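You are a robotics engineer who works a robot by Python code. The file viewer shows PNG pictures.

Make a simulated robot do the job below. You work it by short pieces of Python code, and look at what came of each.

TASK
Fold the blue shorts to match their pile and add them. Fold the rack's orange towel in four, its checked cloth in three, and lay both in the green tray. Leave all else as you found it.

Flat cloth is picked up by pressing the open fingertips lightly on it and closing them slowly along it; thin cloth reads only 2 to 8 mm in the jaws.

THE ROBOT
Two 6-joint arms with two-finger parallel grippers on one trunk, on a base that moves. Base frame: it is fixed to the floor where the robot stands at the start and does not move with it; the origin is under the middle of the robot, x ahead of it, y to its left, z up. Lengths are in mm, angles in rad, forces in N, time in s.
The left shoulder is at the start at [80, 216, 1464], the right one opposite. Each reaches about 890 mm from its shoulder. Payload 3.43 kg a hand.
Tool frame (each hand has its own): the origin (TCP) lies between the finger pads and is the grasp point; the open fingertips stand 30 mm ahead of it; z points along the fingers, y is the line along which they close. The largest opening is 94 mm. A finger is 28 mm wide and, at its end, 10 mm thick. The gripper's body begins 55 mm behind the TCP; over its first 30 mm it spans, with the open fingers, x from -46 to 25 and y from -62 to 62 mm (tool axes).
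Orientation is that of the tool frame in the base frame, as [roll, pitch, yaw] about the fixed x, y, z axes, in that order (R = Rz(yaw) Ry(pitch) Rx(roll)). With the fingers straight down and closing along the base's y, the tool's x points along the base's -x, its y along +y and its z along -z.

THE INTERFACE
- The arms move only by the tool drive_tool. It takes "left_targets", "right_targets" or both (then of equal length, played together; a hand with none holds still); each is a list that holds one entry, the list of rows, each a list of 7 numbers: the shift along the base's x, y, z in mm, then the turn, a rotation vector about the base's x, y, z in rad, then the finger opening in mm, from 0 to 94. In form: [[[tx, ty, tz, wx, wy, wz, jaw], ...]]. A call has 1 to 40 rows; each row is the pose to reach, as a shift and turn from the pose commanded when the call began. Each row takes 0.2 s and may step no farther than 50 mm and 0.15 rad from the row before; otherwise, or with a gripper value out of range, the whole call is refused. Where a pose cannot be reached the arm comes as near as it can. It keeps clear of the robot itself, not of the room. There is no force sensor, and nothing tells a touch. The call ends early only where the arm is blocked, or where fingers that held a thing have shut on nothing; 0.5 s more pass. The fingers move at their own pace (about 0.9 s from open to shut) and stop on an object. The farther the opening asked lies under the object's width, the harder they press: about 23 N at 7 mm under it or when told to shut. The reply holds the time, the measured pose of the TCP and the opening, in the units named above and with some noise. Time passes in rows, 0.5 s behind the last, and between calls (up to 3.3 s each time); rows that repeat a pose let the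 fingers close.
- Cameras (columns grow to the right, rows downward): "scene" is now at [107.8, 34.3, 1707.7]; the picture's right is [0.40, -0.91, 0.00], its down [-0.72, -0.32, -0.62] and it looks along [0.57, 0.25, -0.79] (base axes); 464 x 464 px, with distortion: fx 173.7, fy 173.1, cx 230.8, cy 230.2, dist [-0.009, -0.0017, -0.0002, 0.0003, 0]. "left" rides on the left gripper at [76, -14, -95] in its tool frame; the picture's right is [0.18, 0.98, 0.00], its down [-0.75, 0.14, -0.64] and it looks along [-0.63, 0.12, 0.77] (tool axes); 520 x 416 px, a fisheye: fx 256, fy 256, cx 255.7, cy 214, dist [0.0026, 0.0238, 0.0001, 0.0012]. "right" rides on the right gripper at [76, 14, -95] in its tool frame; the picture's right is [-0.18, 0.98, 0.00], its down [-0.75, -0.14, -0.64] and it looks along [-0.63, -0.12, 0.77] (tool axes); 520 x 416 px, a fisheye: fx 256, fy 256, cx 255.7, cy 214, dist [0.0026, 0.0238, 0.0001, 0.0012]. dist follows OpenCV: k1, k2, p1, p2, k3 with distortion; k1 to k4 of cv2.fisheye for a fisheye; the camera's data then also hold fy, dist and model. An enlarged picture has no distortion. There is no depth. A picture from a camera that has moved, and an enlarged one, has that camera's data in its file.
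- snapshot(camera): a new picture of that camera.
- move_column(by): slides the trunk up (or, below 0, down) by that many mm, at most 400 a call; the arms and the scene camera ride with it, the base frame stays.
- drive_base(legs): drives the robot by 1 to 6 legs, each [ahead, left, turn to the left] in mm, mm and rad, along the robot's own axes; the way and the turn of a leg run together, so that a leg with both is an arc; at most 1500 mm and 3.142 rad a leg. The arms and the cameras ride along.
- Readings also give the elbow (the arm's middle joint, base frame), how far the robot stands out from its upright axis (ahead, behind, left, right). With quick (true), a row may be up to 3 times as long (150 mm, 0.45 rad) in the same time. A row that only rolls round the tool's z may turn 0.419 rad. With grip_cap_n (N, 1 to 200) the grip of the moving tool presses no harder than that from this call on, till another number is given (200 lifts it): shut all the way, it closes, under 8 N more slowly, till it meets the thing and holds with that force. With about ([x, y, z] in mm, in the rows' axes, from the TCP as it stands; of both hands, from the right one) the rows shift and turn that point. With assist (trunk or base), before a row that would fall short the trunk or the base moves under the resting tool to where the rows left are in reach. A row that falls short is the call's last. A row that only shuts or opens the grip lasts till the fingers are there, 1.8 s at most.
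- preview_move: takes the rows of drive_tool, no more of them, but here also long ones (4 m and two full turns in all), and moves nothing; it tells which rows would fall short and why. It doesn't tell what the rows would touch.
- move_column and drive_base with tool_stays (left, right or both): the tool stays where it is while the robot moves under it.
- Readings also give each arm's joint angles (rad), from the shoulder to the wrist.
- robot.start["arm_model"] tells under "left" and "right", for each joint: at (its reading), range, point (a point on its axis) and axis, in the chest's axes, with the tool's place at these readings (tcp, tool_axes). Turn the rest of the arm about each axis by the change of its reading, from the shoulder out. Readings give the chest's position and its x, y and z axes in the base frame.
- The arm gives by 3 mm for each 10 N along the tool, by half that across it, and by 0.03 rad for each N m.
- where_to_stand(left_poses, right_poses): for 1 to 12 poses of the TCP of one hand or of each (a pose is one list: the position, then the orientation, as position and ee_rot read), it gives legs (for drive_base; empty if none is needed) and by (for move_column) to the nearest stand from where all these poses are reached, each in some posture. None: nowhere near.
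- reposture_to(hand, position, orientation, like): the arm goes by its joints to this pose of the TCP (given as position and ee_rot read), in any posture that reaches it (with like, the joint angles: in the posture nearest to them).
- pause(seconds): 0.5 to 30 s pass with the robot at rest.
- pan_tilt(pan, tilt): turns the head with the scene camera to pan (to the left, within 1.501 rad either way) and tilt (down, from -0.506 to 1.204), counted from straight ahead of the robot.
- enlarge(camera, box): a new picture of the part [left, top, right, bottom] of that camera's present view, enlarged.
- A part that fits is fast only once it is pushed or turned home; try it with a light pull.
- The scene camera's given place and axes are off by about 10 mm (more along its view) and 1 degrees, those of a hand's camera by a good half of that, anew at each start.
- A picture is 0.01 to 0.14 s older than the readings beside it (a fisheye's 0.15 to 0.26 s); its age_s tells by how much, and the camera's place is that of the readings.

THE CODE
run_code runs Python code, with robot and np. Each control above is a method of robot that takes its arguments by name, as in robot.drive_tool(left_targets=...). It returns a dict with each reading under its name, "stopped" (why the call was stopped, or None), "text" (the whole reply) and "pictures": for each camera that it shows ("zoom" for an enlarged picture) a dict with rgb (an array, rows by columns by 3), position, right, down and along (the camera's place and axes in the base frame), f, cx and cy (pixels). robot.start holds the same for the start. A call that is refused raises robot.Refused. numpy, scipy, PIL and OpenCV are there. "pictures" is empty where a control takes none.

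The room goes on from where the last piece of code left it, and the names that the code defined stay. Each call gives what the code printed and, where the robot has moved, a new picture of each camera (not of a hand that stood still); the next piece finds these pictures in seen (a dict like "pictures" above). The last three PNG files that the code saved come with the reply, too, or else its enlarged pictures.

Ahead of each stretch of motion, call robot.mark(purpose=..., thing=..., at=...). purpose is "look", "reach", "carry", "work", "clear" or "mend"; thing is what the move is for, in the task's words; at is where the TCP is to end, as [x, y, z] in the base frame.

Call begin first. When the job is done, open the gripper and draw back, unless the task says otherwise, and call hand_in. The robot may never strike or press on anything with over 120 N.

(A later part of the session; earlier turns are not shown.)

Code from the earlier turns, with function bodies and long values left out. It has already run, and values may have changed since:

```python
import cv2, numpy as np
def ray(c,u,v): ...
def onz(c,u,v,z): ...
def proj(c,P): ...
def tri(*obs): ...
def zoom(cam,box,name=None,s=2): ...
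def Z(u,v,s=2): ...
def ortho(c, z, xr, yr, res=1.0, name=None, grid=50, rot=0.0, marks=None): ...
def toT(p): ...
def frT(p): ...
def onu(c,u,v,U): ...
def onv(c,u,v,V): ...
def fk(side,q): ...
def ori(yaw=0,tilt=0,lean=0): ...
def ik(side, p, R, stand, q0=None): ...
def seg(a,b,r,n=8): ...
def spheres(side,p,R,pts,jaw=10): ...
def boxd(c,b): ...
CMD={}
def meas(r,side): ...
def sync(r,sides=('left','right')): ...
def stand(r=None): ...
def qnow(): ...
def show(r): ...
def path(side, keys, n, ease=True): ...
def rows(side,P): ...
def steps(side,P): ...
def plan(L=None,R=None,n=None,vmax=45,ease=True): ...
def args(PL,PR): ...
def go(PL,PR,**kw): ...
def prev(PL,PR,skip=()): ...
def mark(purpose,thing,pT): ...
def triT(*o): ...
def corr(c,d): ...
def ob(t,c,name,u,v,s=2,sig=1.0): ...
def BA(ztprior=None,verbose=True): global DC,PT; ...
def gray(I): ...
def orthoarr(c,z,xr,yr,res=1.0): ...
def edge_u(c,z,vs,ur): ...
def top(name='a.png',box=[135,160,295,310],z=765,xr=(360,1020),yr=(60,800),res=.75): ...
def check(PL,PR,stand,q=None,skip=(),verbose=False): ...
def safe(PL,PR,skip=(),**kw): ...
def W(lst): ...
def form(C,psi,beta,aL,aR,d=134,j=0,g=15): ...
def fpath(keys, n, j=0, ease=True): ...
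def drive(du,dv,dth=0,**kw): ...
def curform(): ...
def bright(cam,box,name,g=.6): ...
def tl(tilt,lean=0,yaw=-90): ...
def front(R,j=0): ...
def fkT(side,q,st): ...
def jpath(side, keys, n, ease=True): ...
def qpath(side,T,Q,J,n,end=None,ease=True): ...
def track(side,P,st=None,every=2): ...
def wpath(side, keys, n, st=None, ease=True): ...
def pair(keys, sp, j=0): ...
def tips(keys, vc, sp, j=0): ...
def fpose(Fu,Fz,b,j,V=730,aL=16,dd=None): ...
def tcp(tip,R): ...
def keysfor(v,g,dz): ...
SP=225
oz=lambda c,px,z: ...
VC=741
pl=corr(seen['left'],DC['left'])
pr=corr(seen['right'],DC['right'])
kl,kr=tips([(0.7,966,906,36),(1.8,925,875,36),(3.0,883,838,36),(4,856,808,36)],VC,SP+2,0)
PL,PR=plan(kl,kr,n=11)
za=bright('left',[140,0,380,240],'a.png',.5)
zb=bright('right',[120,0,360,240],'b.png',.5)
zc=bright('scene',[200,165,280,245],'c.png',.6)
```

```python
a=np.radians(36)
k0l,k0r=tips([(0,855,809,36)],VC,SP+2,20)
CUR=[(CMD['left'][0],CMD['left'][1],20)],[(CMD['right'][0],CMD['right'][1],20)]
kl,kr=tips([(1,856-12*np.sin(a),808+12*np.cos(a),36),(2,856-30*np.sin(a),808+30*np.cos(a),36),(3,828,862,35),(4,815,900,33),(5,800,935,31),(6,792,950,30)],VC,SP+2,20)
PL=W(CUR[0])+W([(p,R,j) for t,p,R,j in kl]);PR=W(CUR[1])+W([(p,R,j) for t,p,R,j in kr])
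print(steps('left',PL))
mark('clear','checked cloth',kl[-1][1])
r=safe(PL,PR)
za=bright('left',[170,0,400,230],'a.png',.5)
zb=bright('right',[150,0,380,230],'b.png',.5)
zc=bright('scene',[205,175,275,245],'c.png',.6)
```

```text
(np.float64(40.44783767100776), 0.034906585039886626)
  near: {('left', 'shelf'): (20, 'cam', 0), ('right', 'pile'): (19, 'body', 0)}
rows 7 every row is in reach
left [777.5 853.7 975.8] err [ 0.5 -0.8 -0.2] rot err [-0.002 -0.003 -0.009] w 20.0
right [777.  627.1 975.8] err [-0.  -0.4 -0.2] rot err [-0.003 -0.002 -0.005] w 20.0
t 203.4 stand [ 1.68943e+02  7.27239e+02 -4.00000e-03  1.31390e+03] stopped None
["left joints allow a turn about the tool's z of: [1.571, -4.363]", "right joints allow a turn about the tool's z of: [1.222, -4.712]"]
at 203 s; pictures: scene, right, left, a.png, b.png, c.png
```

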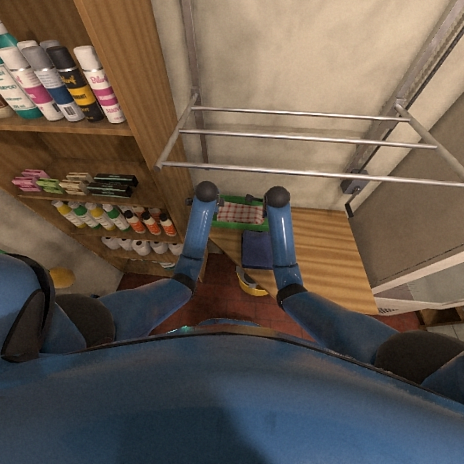

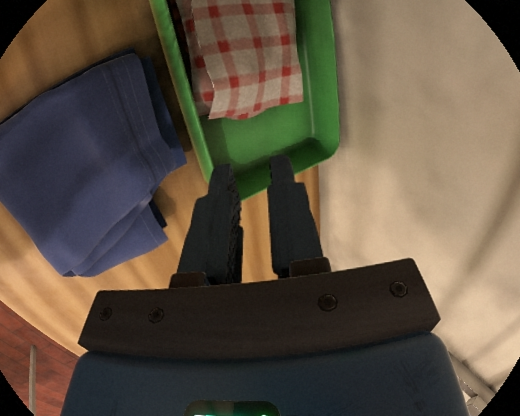

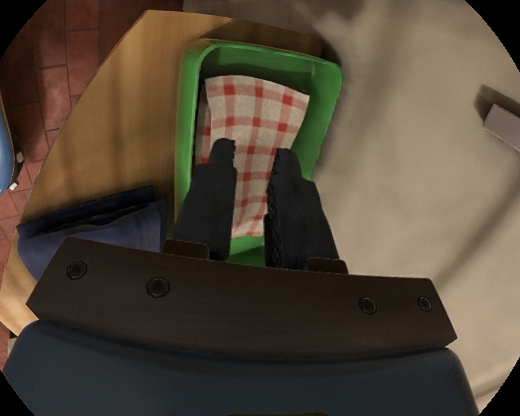

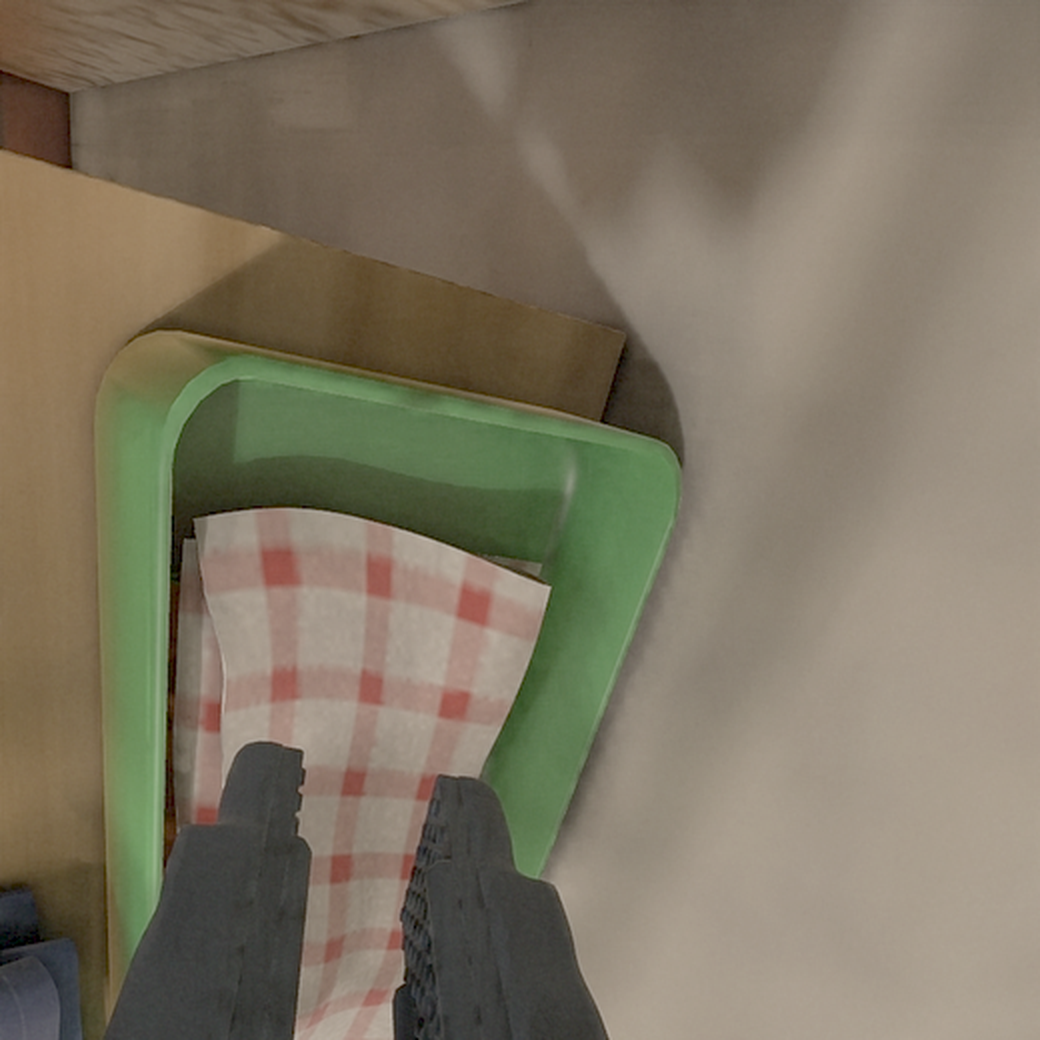

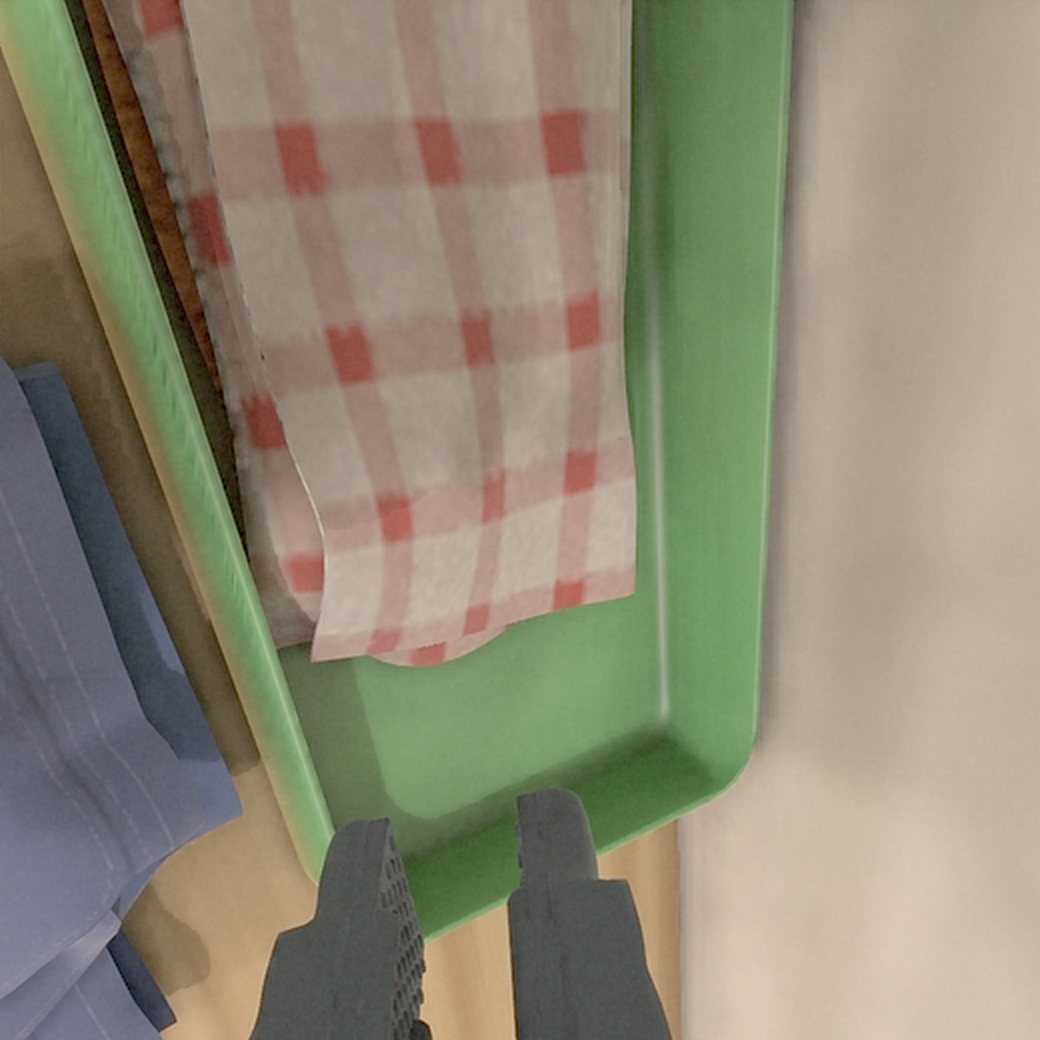

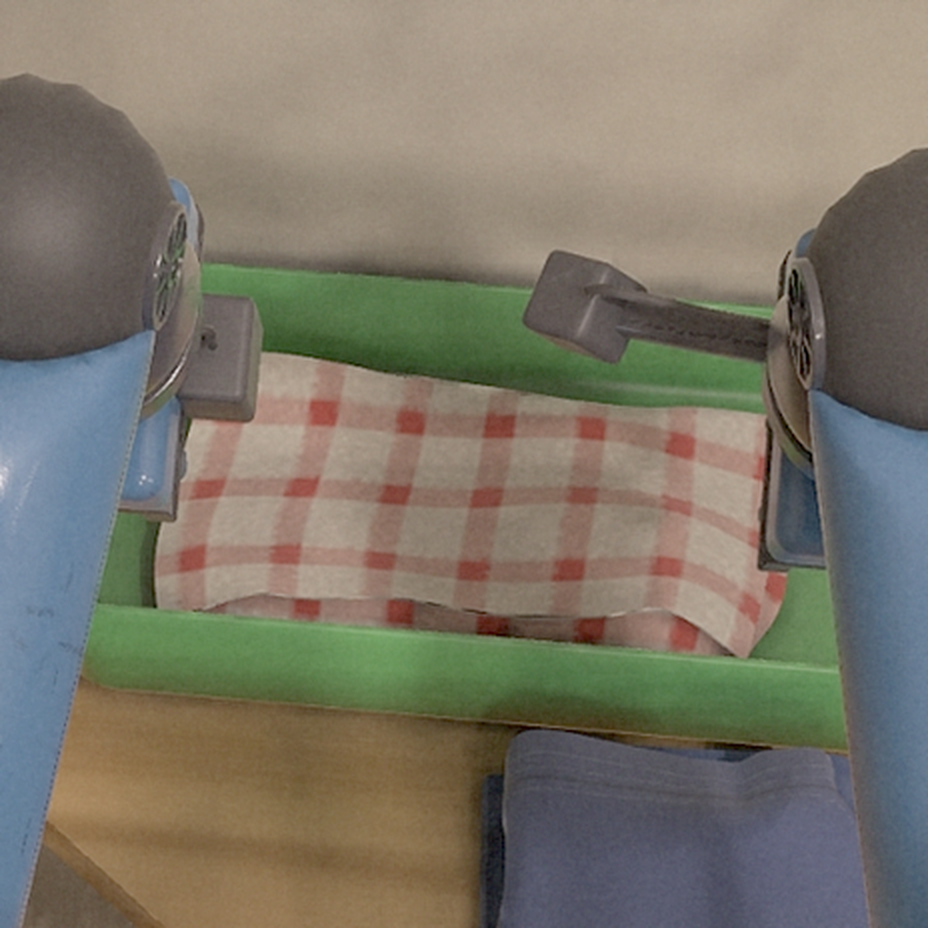

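```python
print('left side')
for k,a,b in [('r0c1',(192,558),(280,567)),('r1c1',(208,489),(379,577)),('r0c2',(286,557),(286,683)),('r1c2',(302,487),(371,687)),('r2c2',(323,412),(454,704)),('r1c3',(395,494),(354,782))]:
    print(k,triT((zc,*Z(*a)),(za,*Z(*b))))
print('right side')
for k,a,b in [('r0c4',(472,571),(301,157)),('r1c4',(487,496),(438,150)),('r2c4',(499,425),(563,143)),('r0c5',(568,570),(350,354)),('r1c5',(580,495),(478,337)),('r2c5',(591,428),(583,320)),('r0c6',(666,567),(395,517)),('r1c6',(675,502),(493,500)),('r2c6',(680,443),(580,472)),('hemR',(747,656),(312,660))]:
    print(k,triT((zc,*Z(*a)),(zb,*Z(*b))))
print('hemL',oz(za,(194,519),785),'fold1 L',oz(za,(184,540),790),'fold2 L',oz(za,(551,587),810),'end L',oz(za,(542,563),788))
print('fold2 R',oz(zb,(634,594),800),'fold1 R',oz(zb,(278,648),775))
```

```text
left side
r0c1 (array([851.3, 855. , 796. ]), [0.5, 0.5])
r1c1 (array([891. , 853.4, 794. ]), [0.2, 0.2])
r0c2 (array([859.7, 815.9, 792.2]), [0.4, 0.4])
r1c2 (array([897.5, 813.4, 792.4]), [0.3, 0.3])
r2c2 (array([935.4, 808.2, 798.7]), [0.3, 0.3])
r1c3 (array([897.7, 773.1, 792.6]), [0.2, 0.2])
right side
r0c4 (array([854.1, 737.5, 799.9]), [0.1, 0.1])
r1c4 (array([888.1, 733.5, 807.9]), [0.1, 0.1])
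r2c4 (array([924.2, 730.6, 811.6]), [0.6, 0.6])
r0c5 (array([851.6, 698.2, 808.9]), [0.2, 0.2])
r1c5 (array([890.2, 694.8, 810.9]), [0.0, 0.0])
r2c5 (array([920.4, 692.5, 819.4]), [0.4, 0.4])
r0c6 (array([851.4, 659.1, 816.1]), [0.5, 0.5])
r1c6 (array([881.6, 656.5, 821.4]), [0.3, 0.3])
r2c6 (array([917. , 654.9, 817.2]), [0.9, 0.9])
hemR (array([818.6, 624.9, 803.5]), [1.3, 1.3])
hemL [826. 864. 785.] fold1 L [821. 860. 790.] fold2 L [957. 858. 810.] end L [970. 860. 788.]
fold2 R [948. 607. 800.] fold1 R [816. 625. 775.]
at 203 s; pictures: none, as the robot has not moved
```

```python
for k,a,b,c in [('r1c4',(340,868),(438,150),(487,496)),('r1c5',(333,947),(478,337),(580,495))]:
    print(k,'L-R',triT((za,*Z(*a)),(zb,*Z(*b))),'L-S',triT((za,*Z(*a)),(zc,*Z(*c))))
za2=bright('left',[215,130,300,250],'a.png',.5)
zb2=bright('right',[0,20,220,300],'b.png',.55)
zs=bright('scene',[150,80,400,330],'c.png',.7)
```

```text
r1c4 L-R (array([894. , 734.6, 798.4]), [0.6, 0.6]) L-S (array([895.8, 733.7, 797.9]), [0.6, 0.6])
r1c5 L-R (array([894.1, 694.7, 805.1]), [0.5, 0.5]) L-S (array([894.8, 694.5, 805.2]), [0.1, 0.1])
at 203 s; pictures: a.png, b.png, c.png
```

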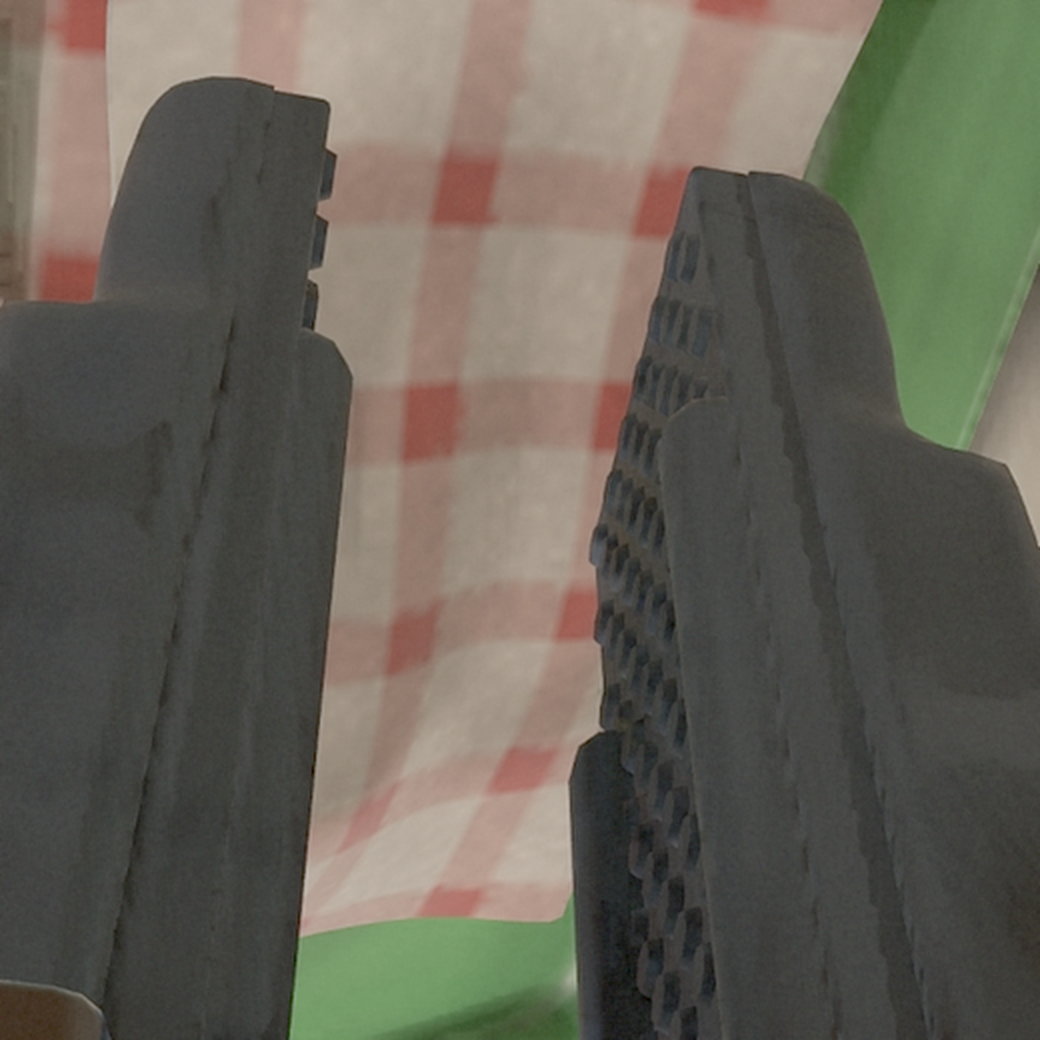

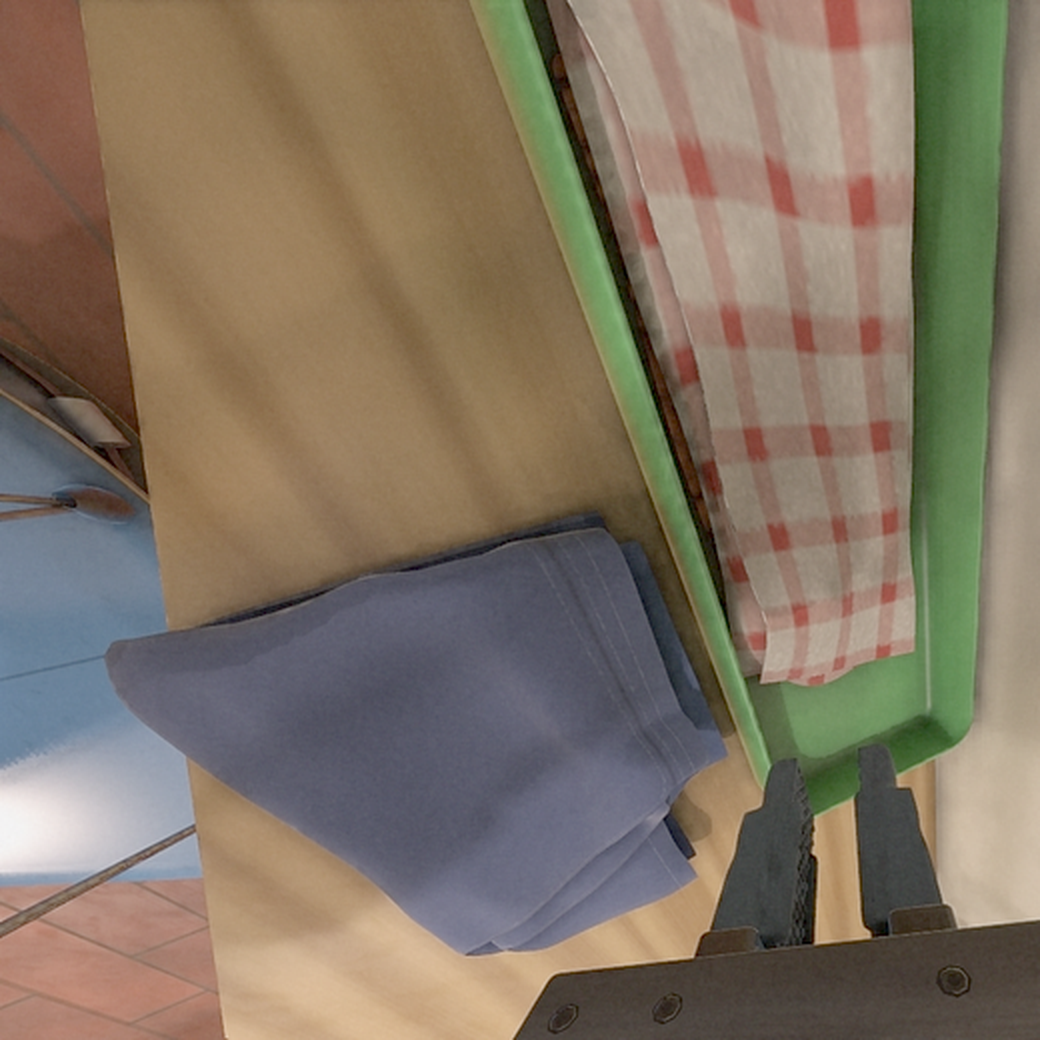

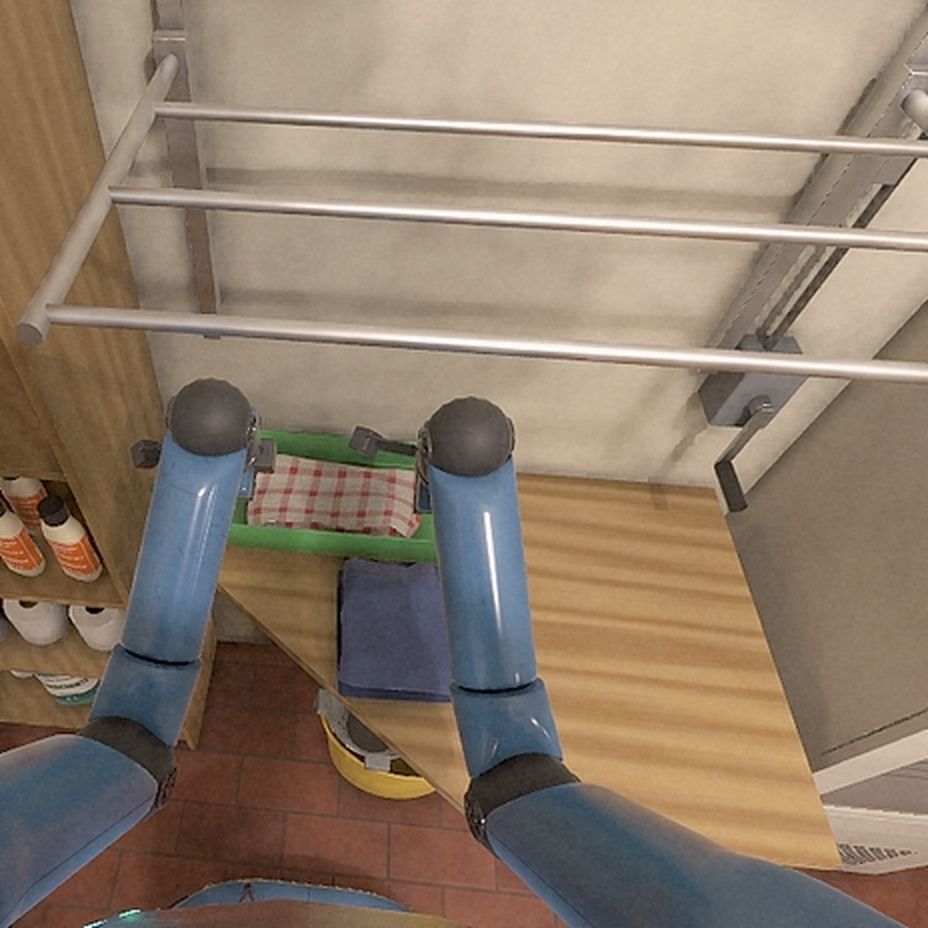

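```python
kl,kr=tips([(1,715,1010,50)],VC-4,SP+10,70)
PL,PR=plan(kl,kr,n=5)
print(steps('left',PL))
mark('clear','checked cloth',kl[-1][1])
r=safe(PL,PR)
zs=bright('scene',[195,180,305,290],'c.png',.65)
zb=bright('right',[0,0,260,260],'b.png',.55)
za=bright('left',[40,20,280,260],'a.png',.55)
```

```text
(np.float64(24.43732281788501), 0.08503481401954094)
  near: {('left', 'shelf'): (20, 'cam', 0)}
rows 5 every row is in reach
left [ 692.3  853.9 1029. ] err [ 0.3 -0.6 -0.3] rot err [ 0.004  0.005 -0.009] w 69.8
right [ 692.5  619.1 1029. ] err [ 0.4 -0.4 -0.3] rot err [ 0.005 -0.004 -0.004] w 70.2
t 205.5 stand [ 1.68846e+02  7.27214e+02 -4.00000e-03  1.31390e+03] stopped None
["left joints allow a turn about the tool's z of: [1.571, -4.363]", "right joints allow a turn about the tool's z of: [1.047, -4.712]"]
at 206 s; pictures: scene, right, left, c.png, b.png, a.png
```

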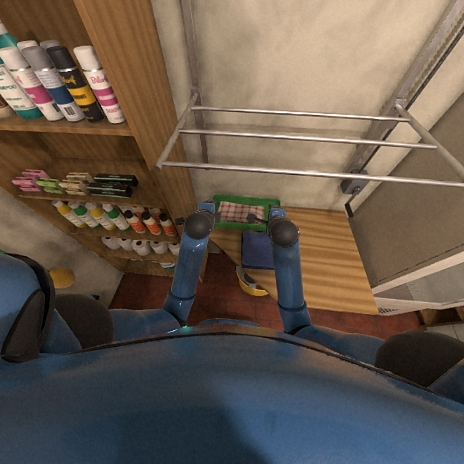

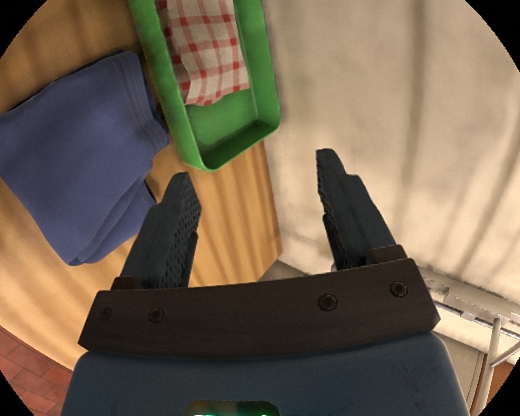

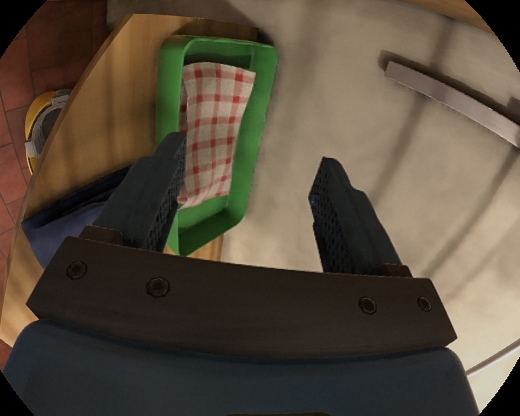

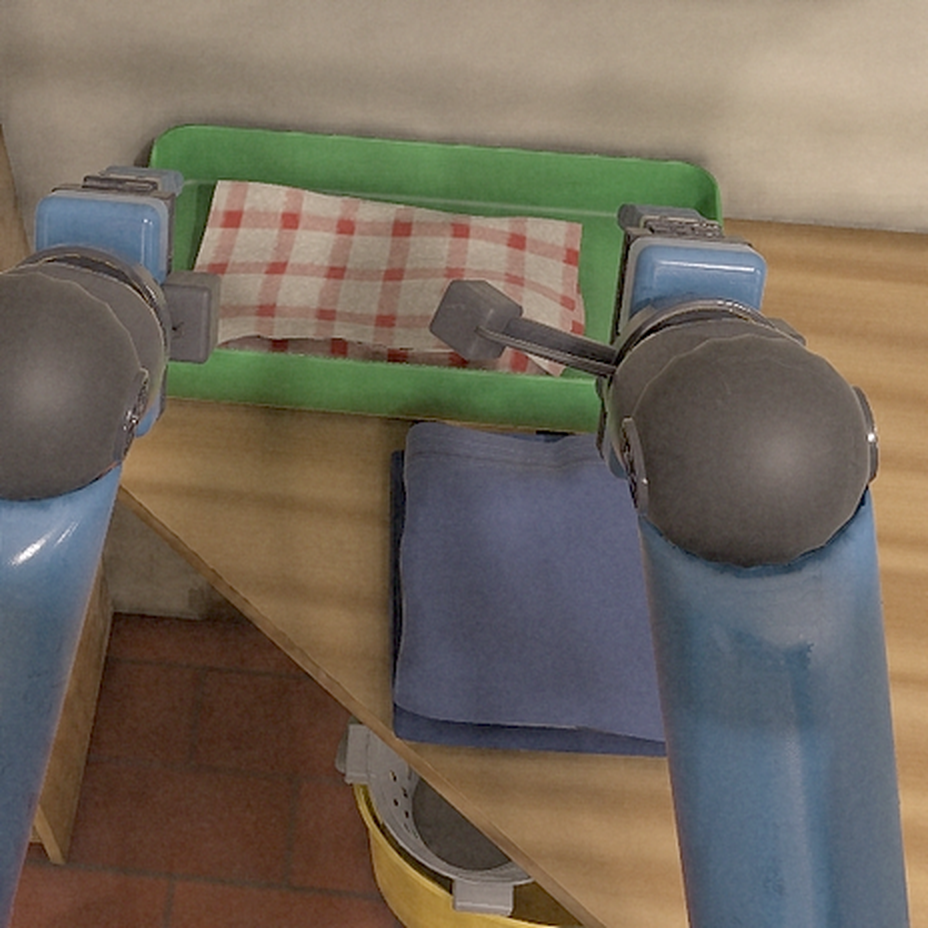

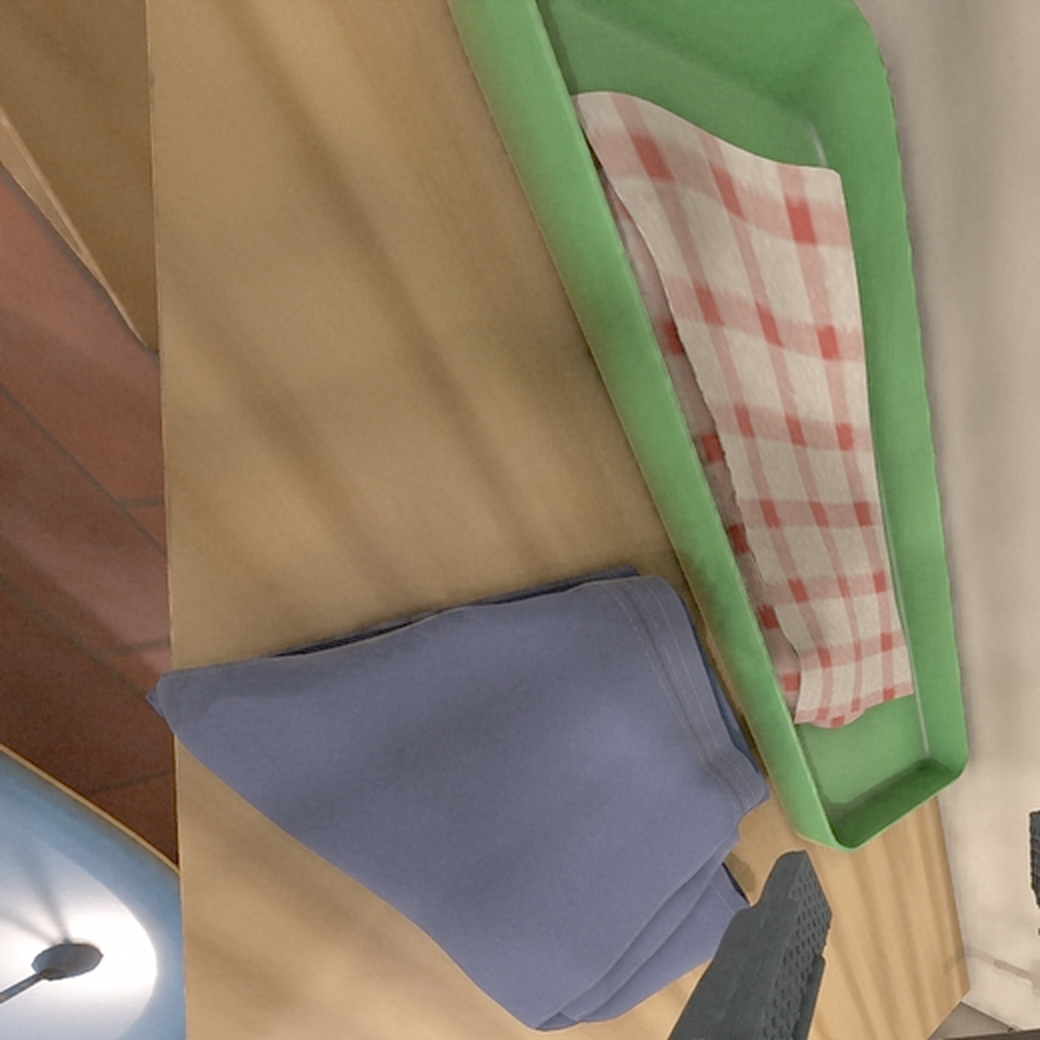

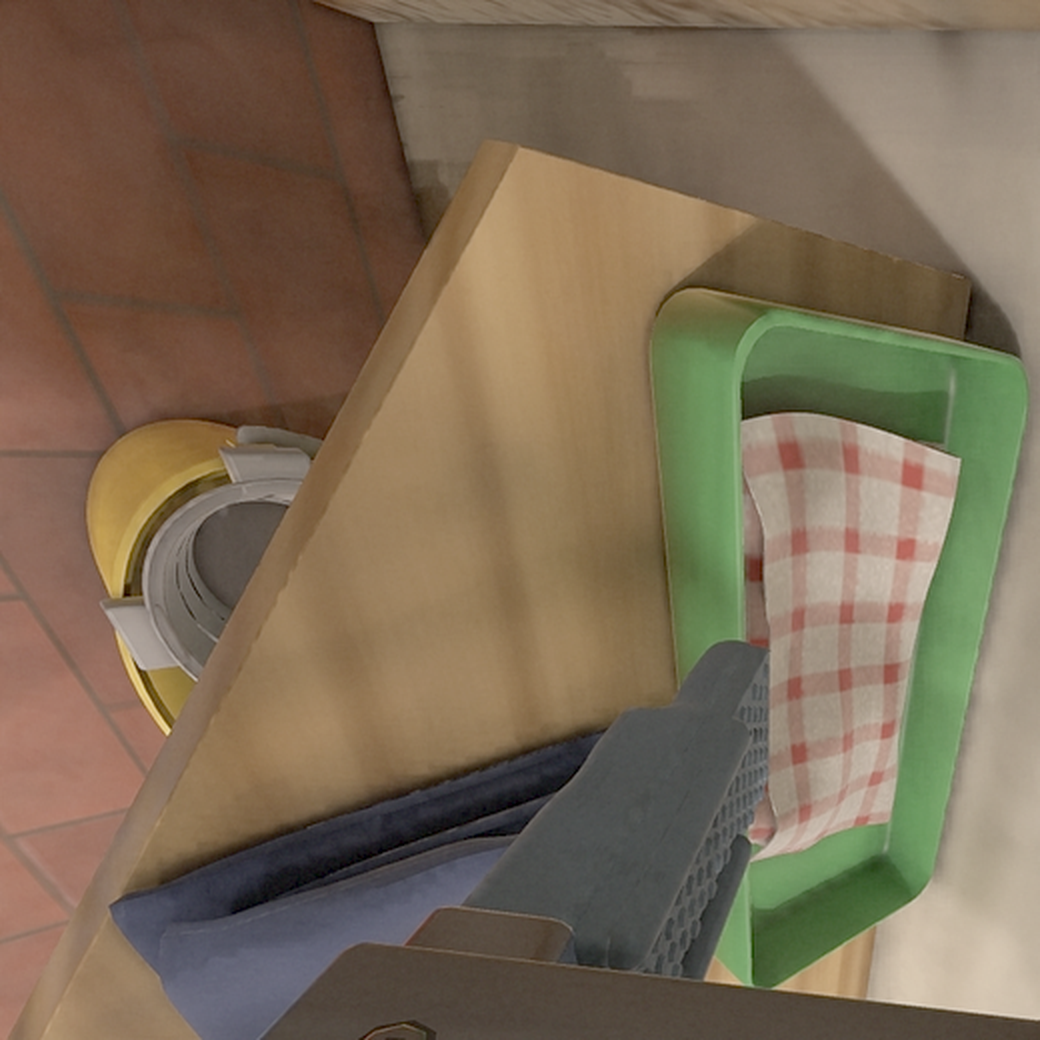

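Request:
hand_in()

```text
Handed in.
```

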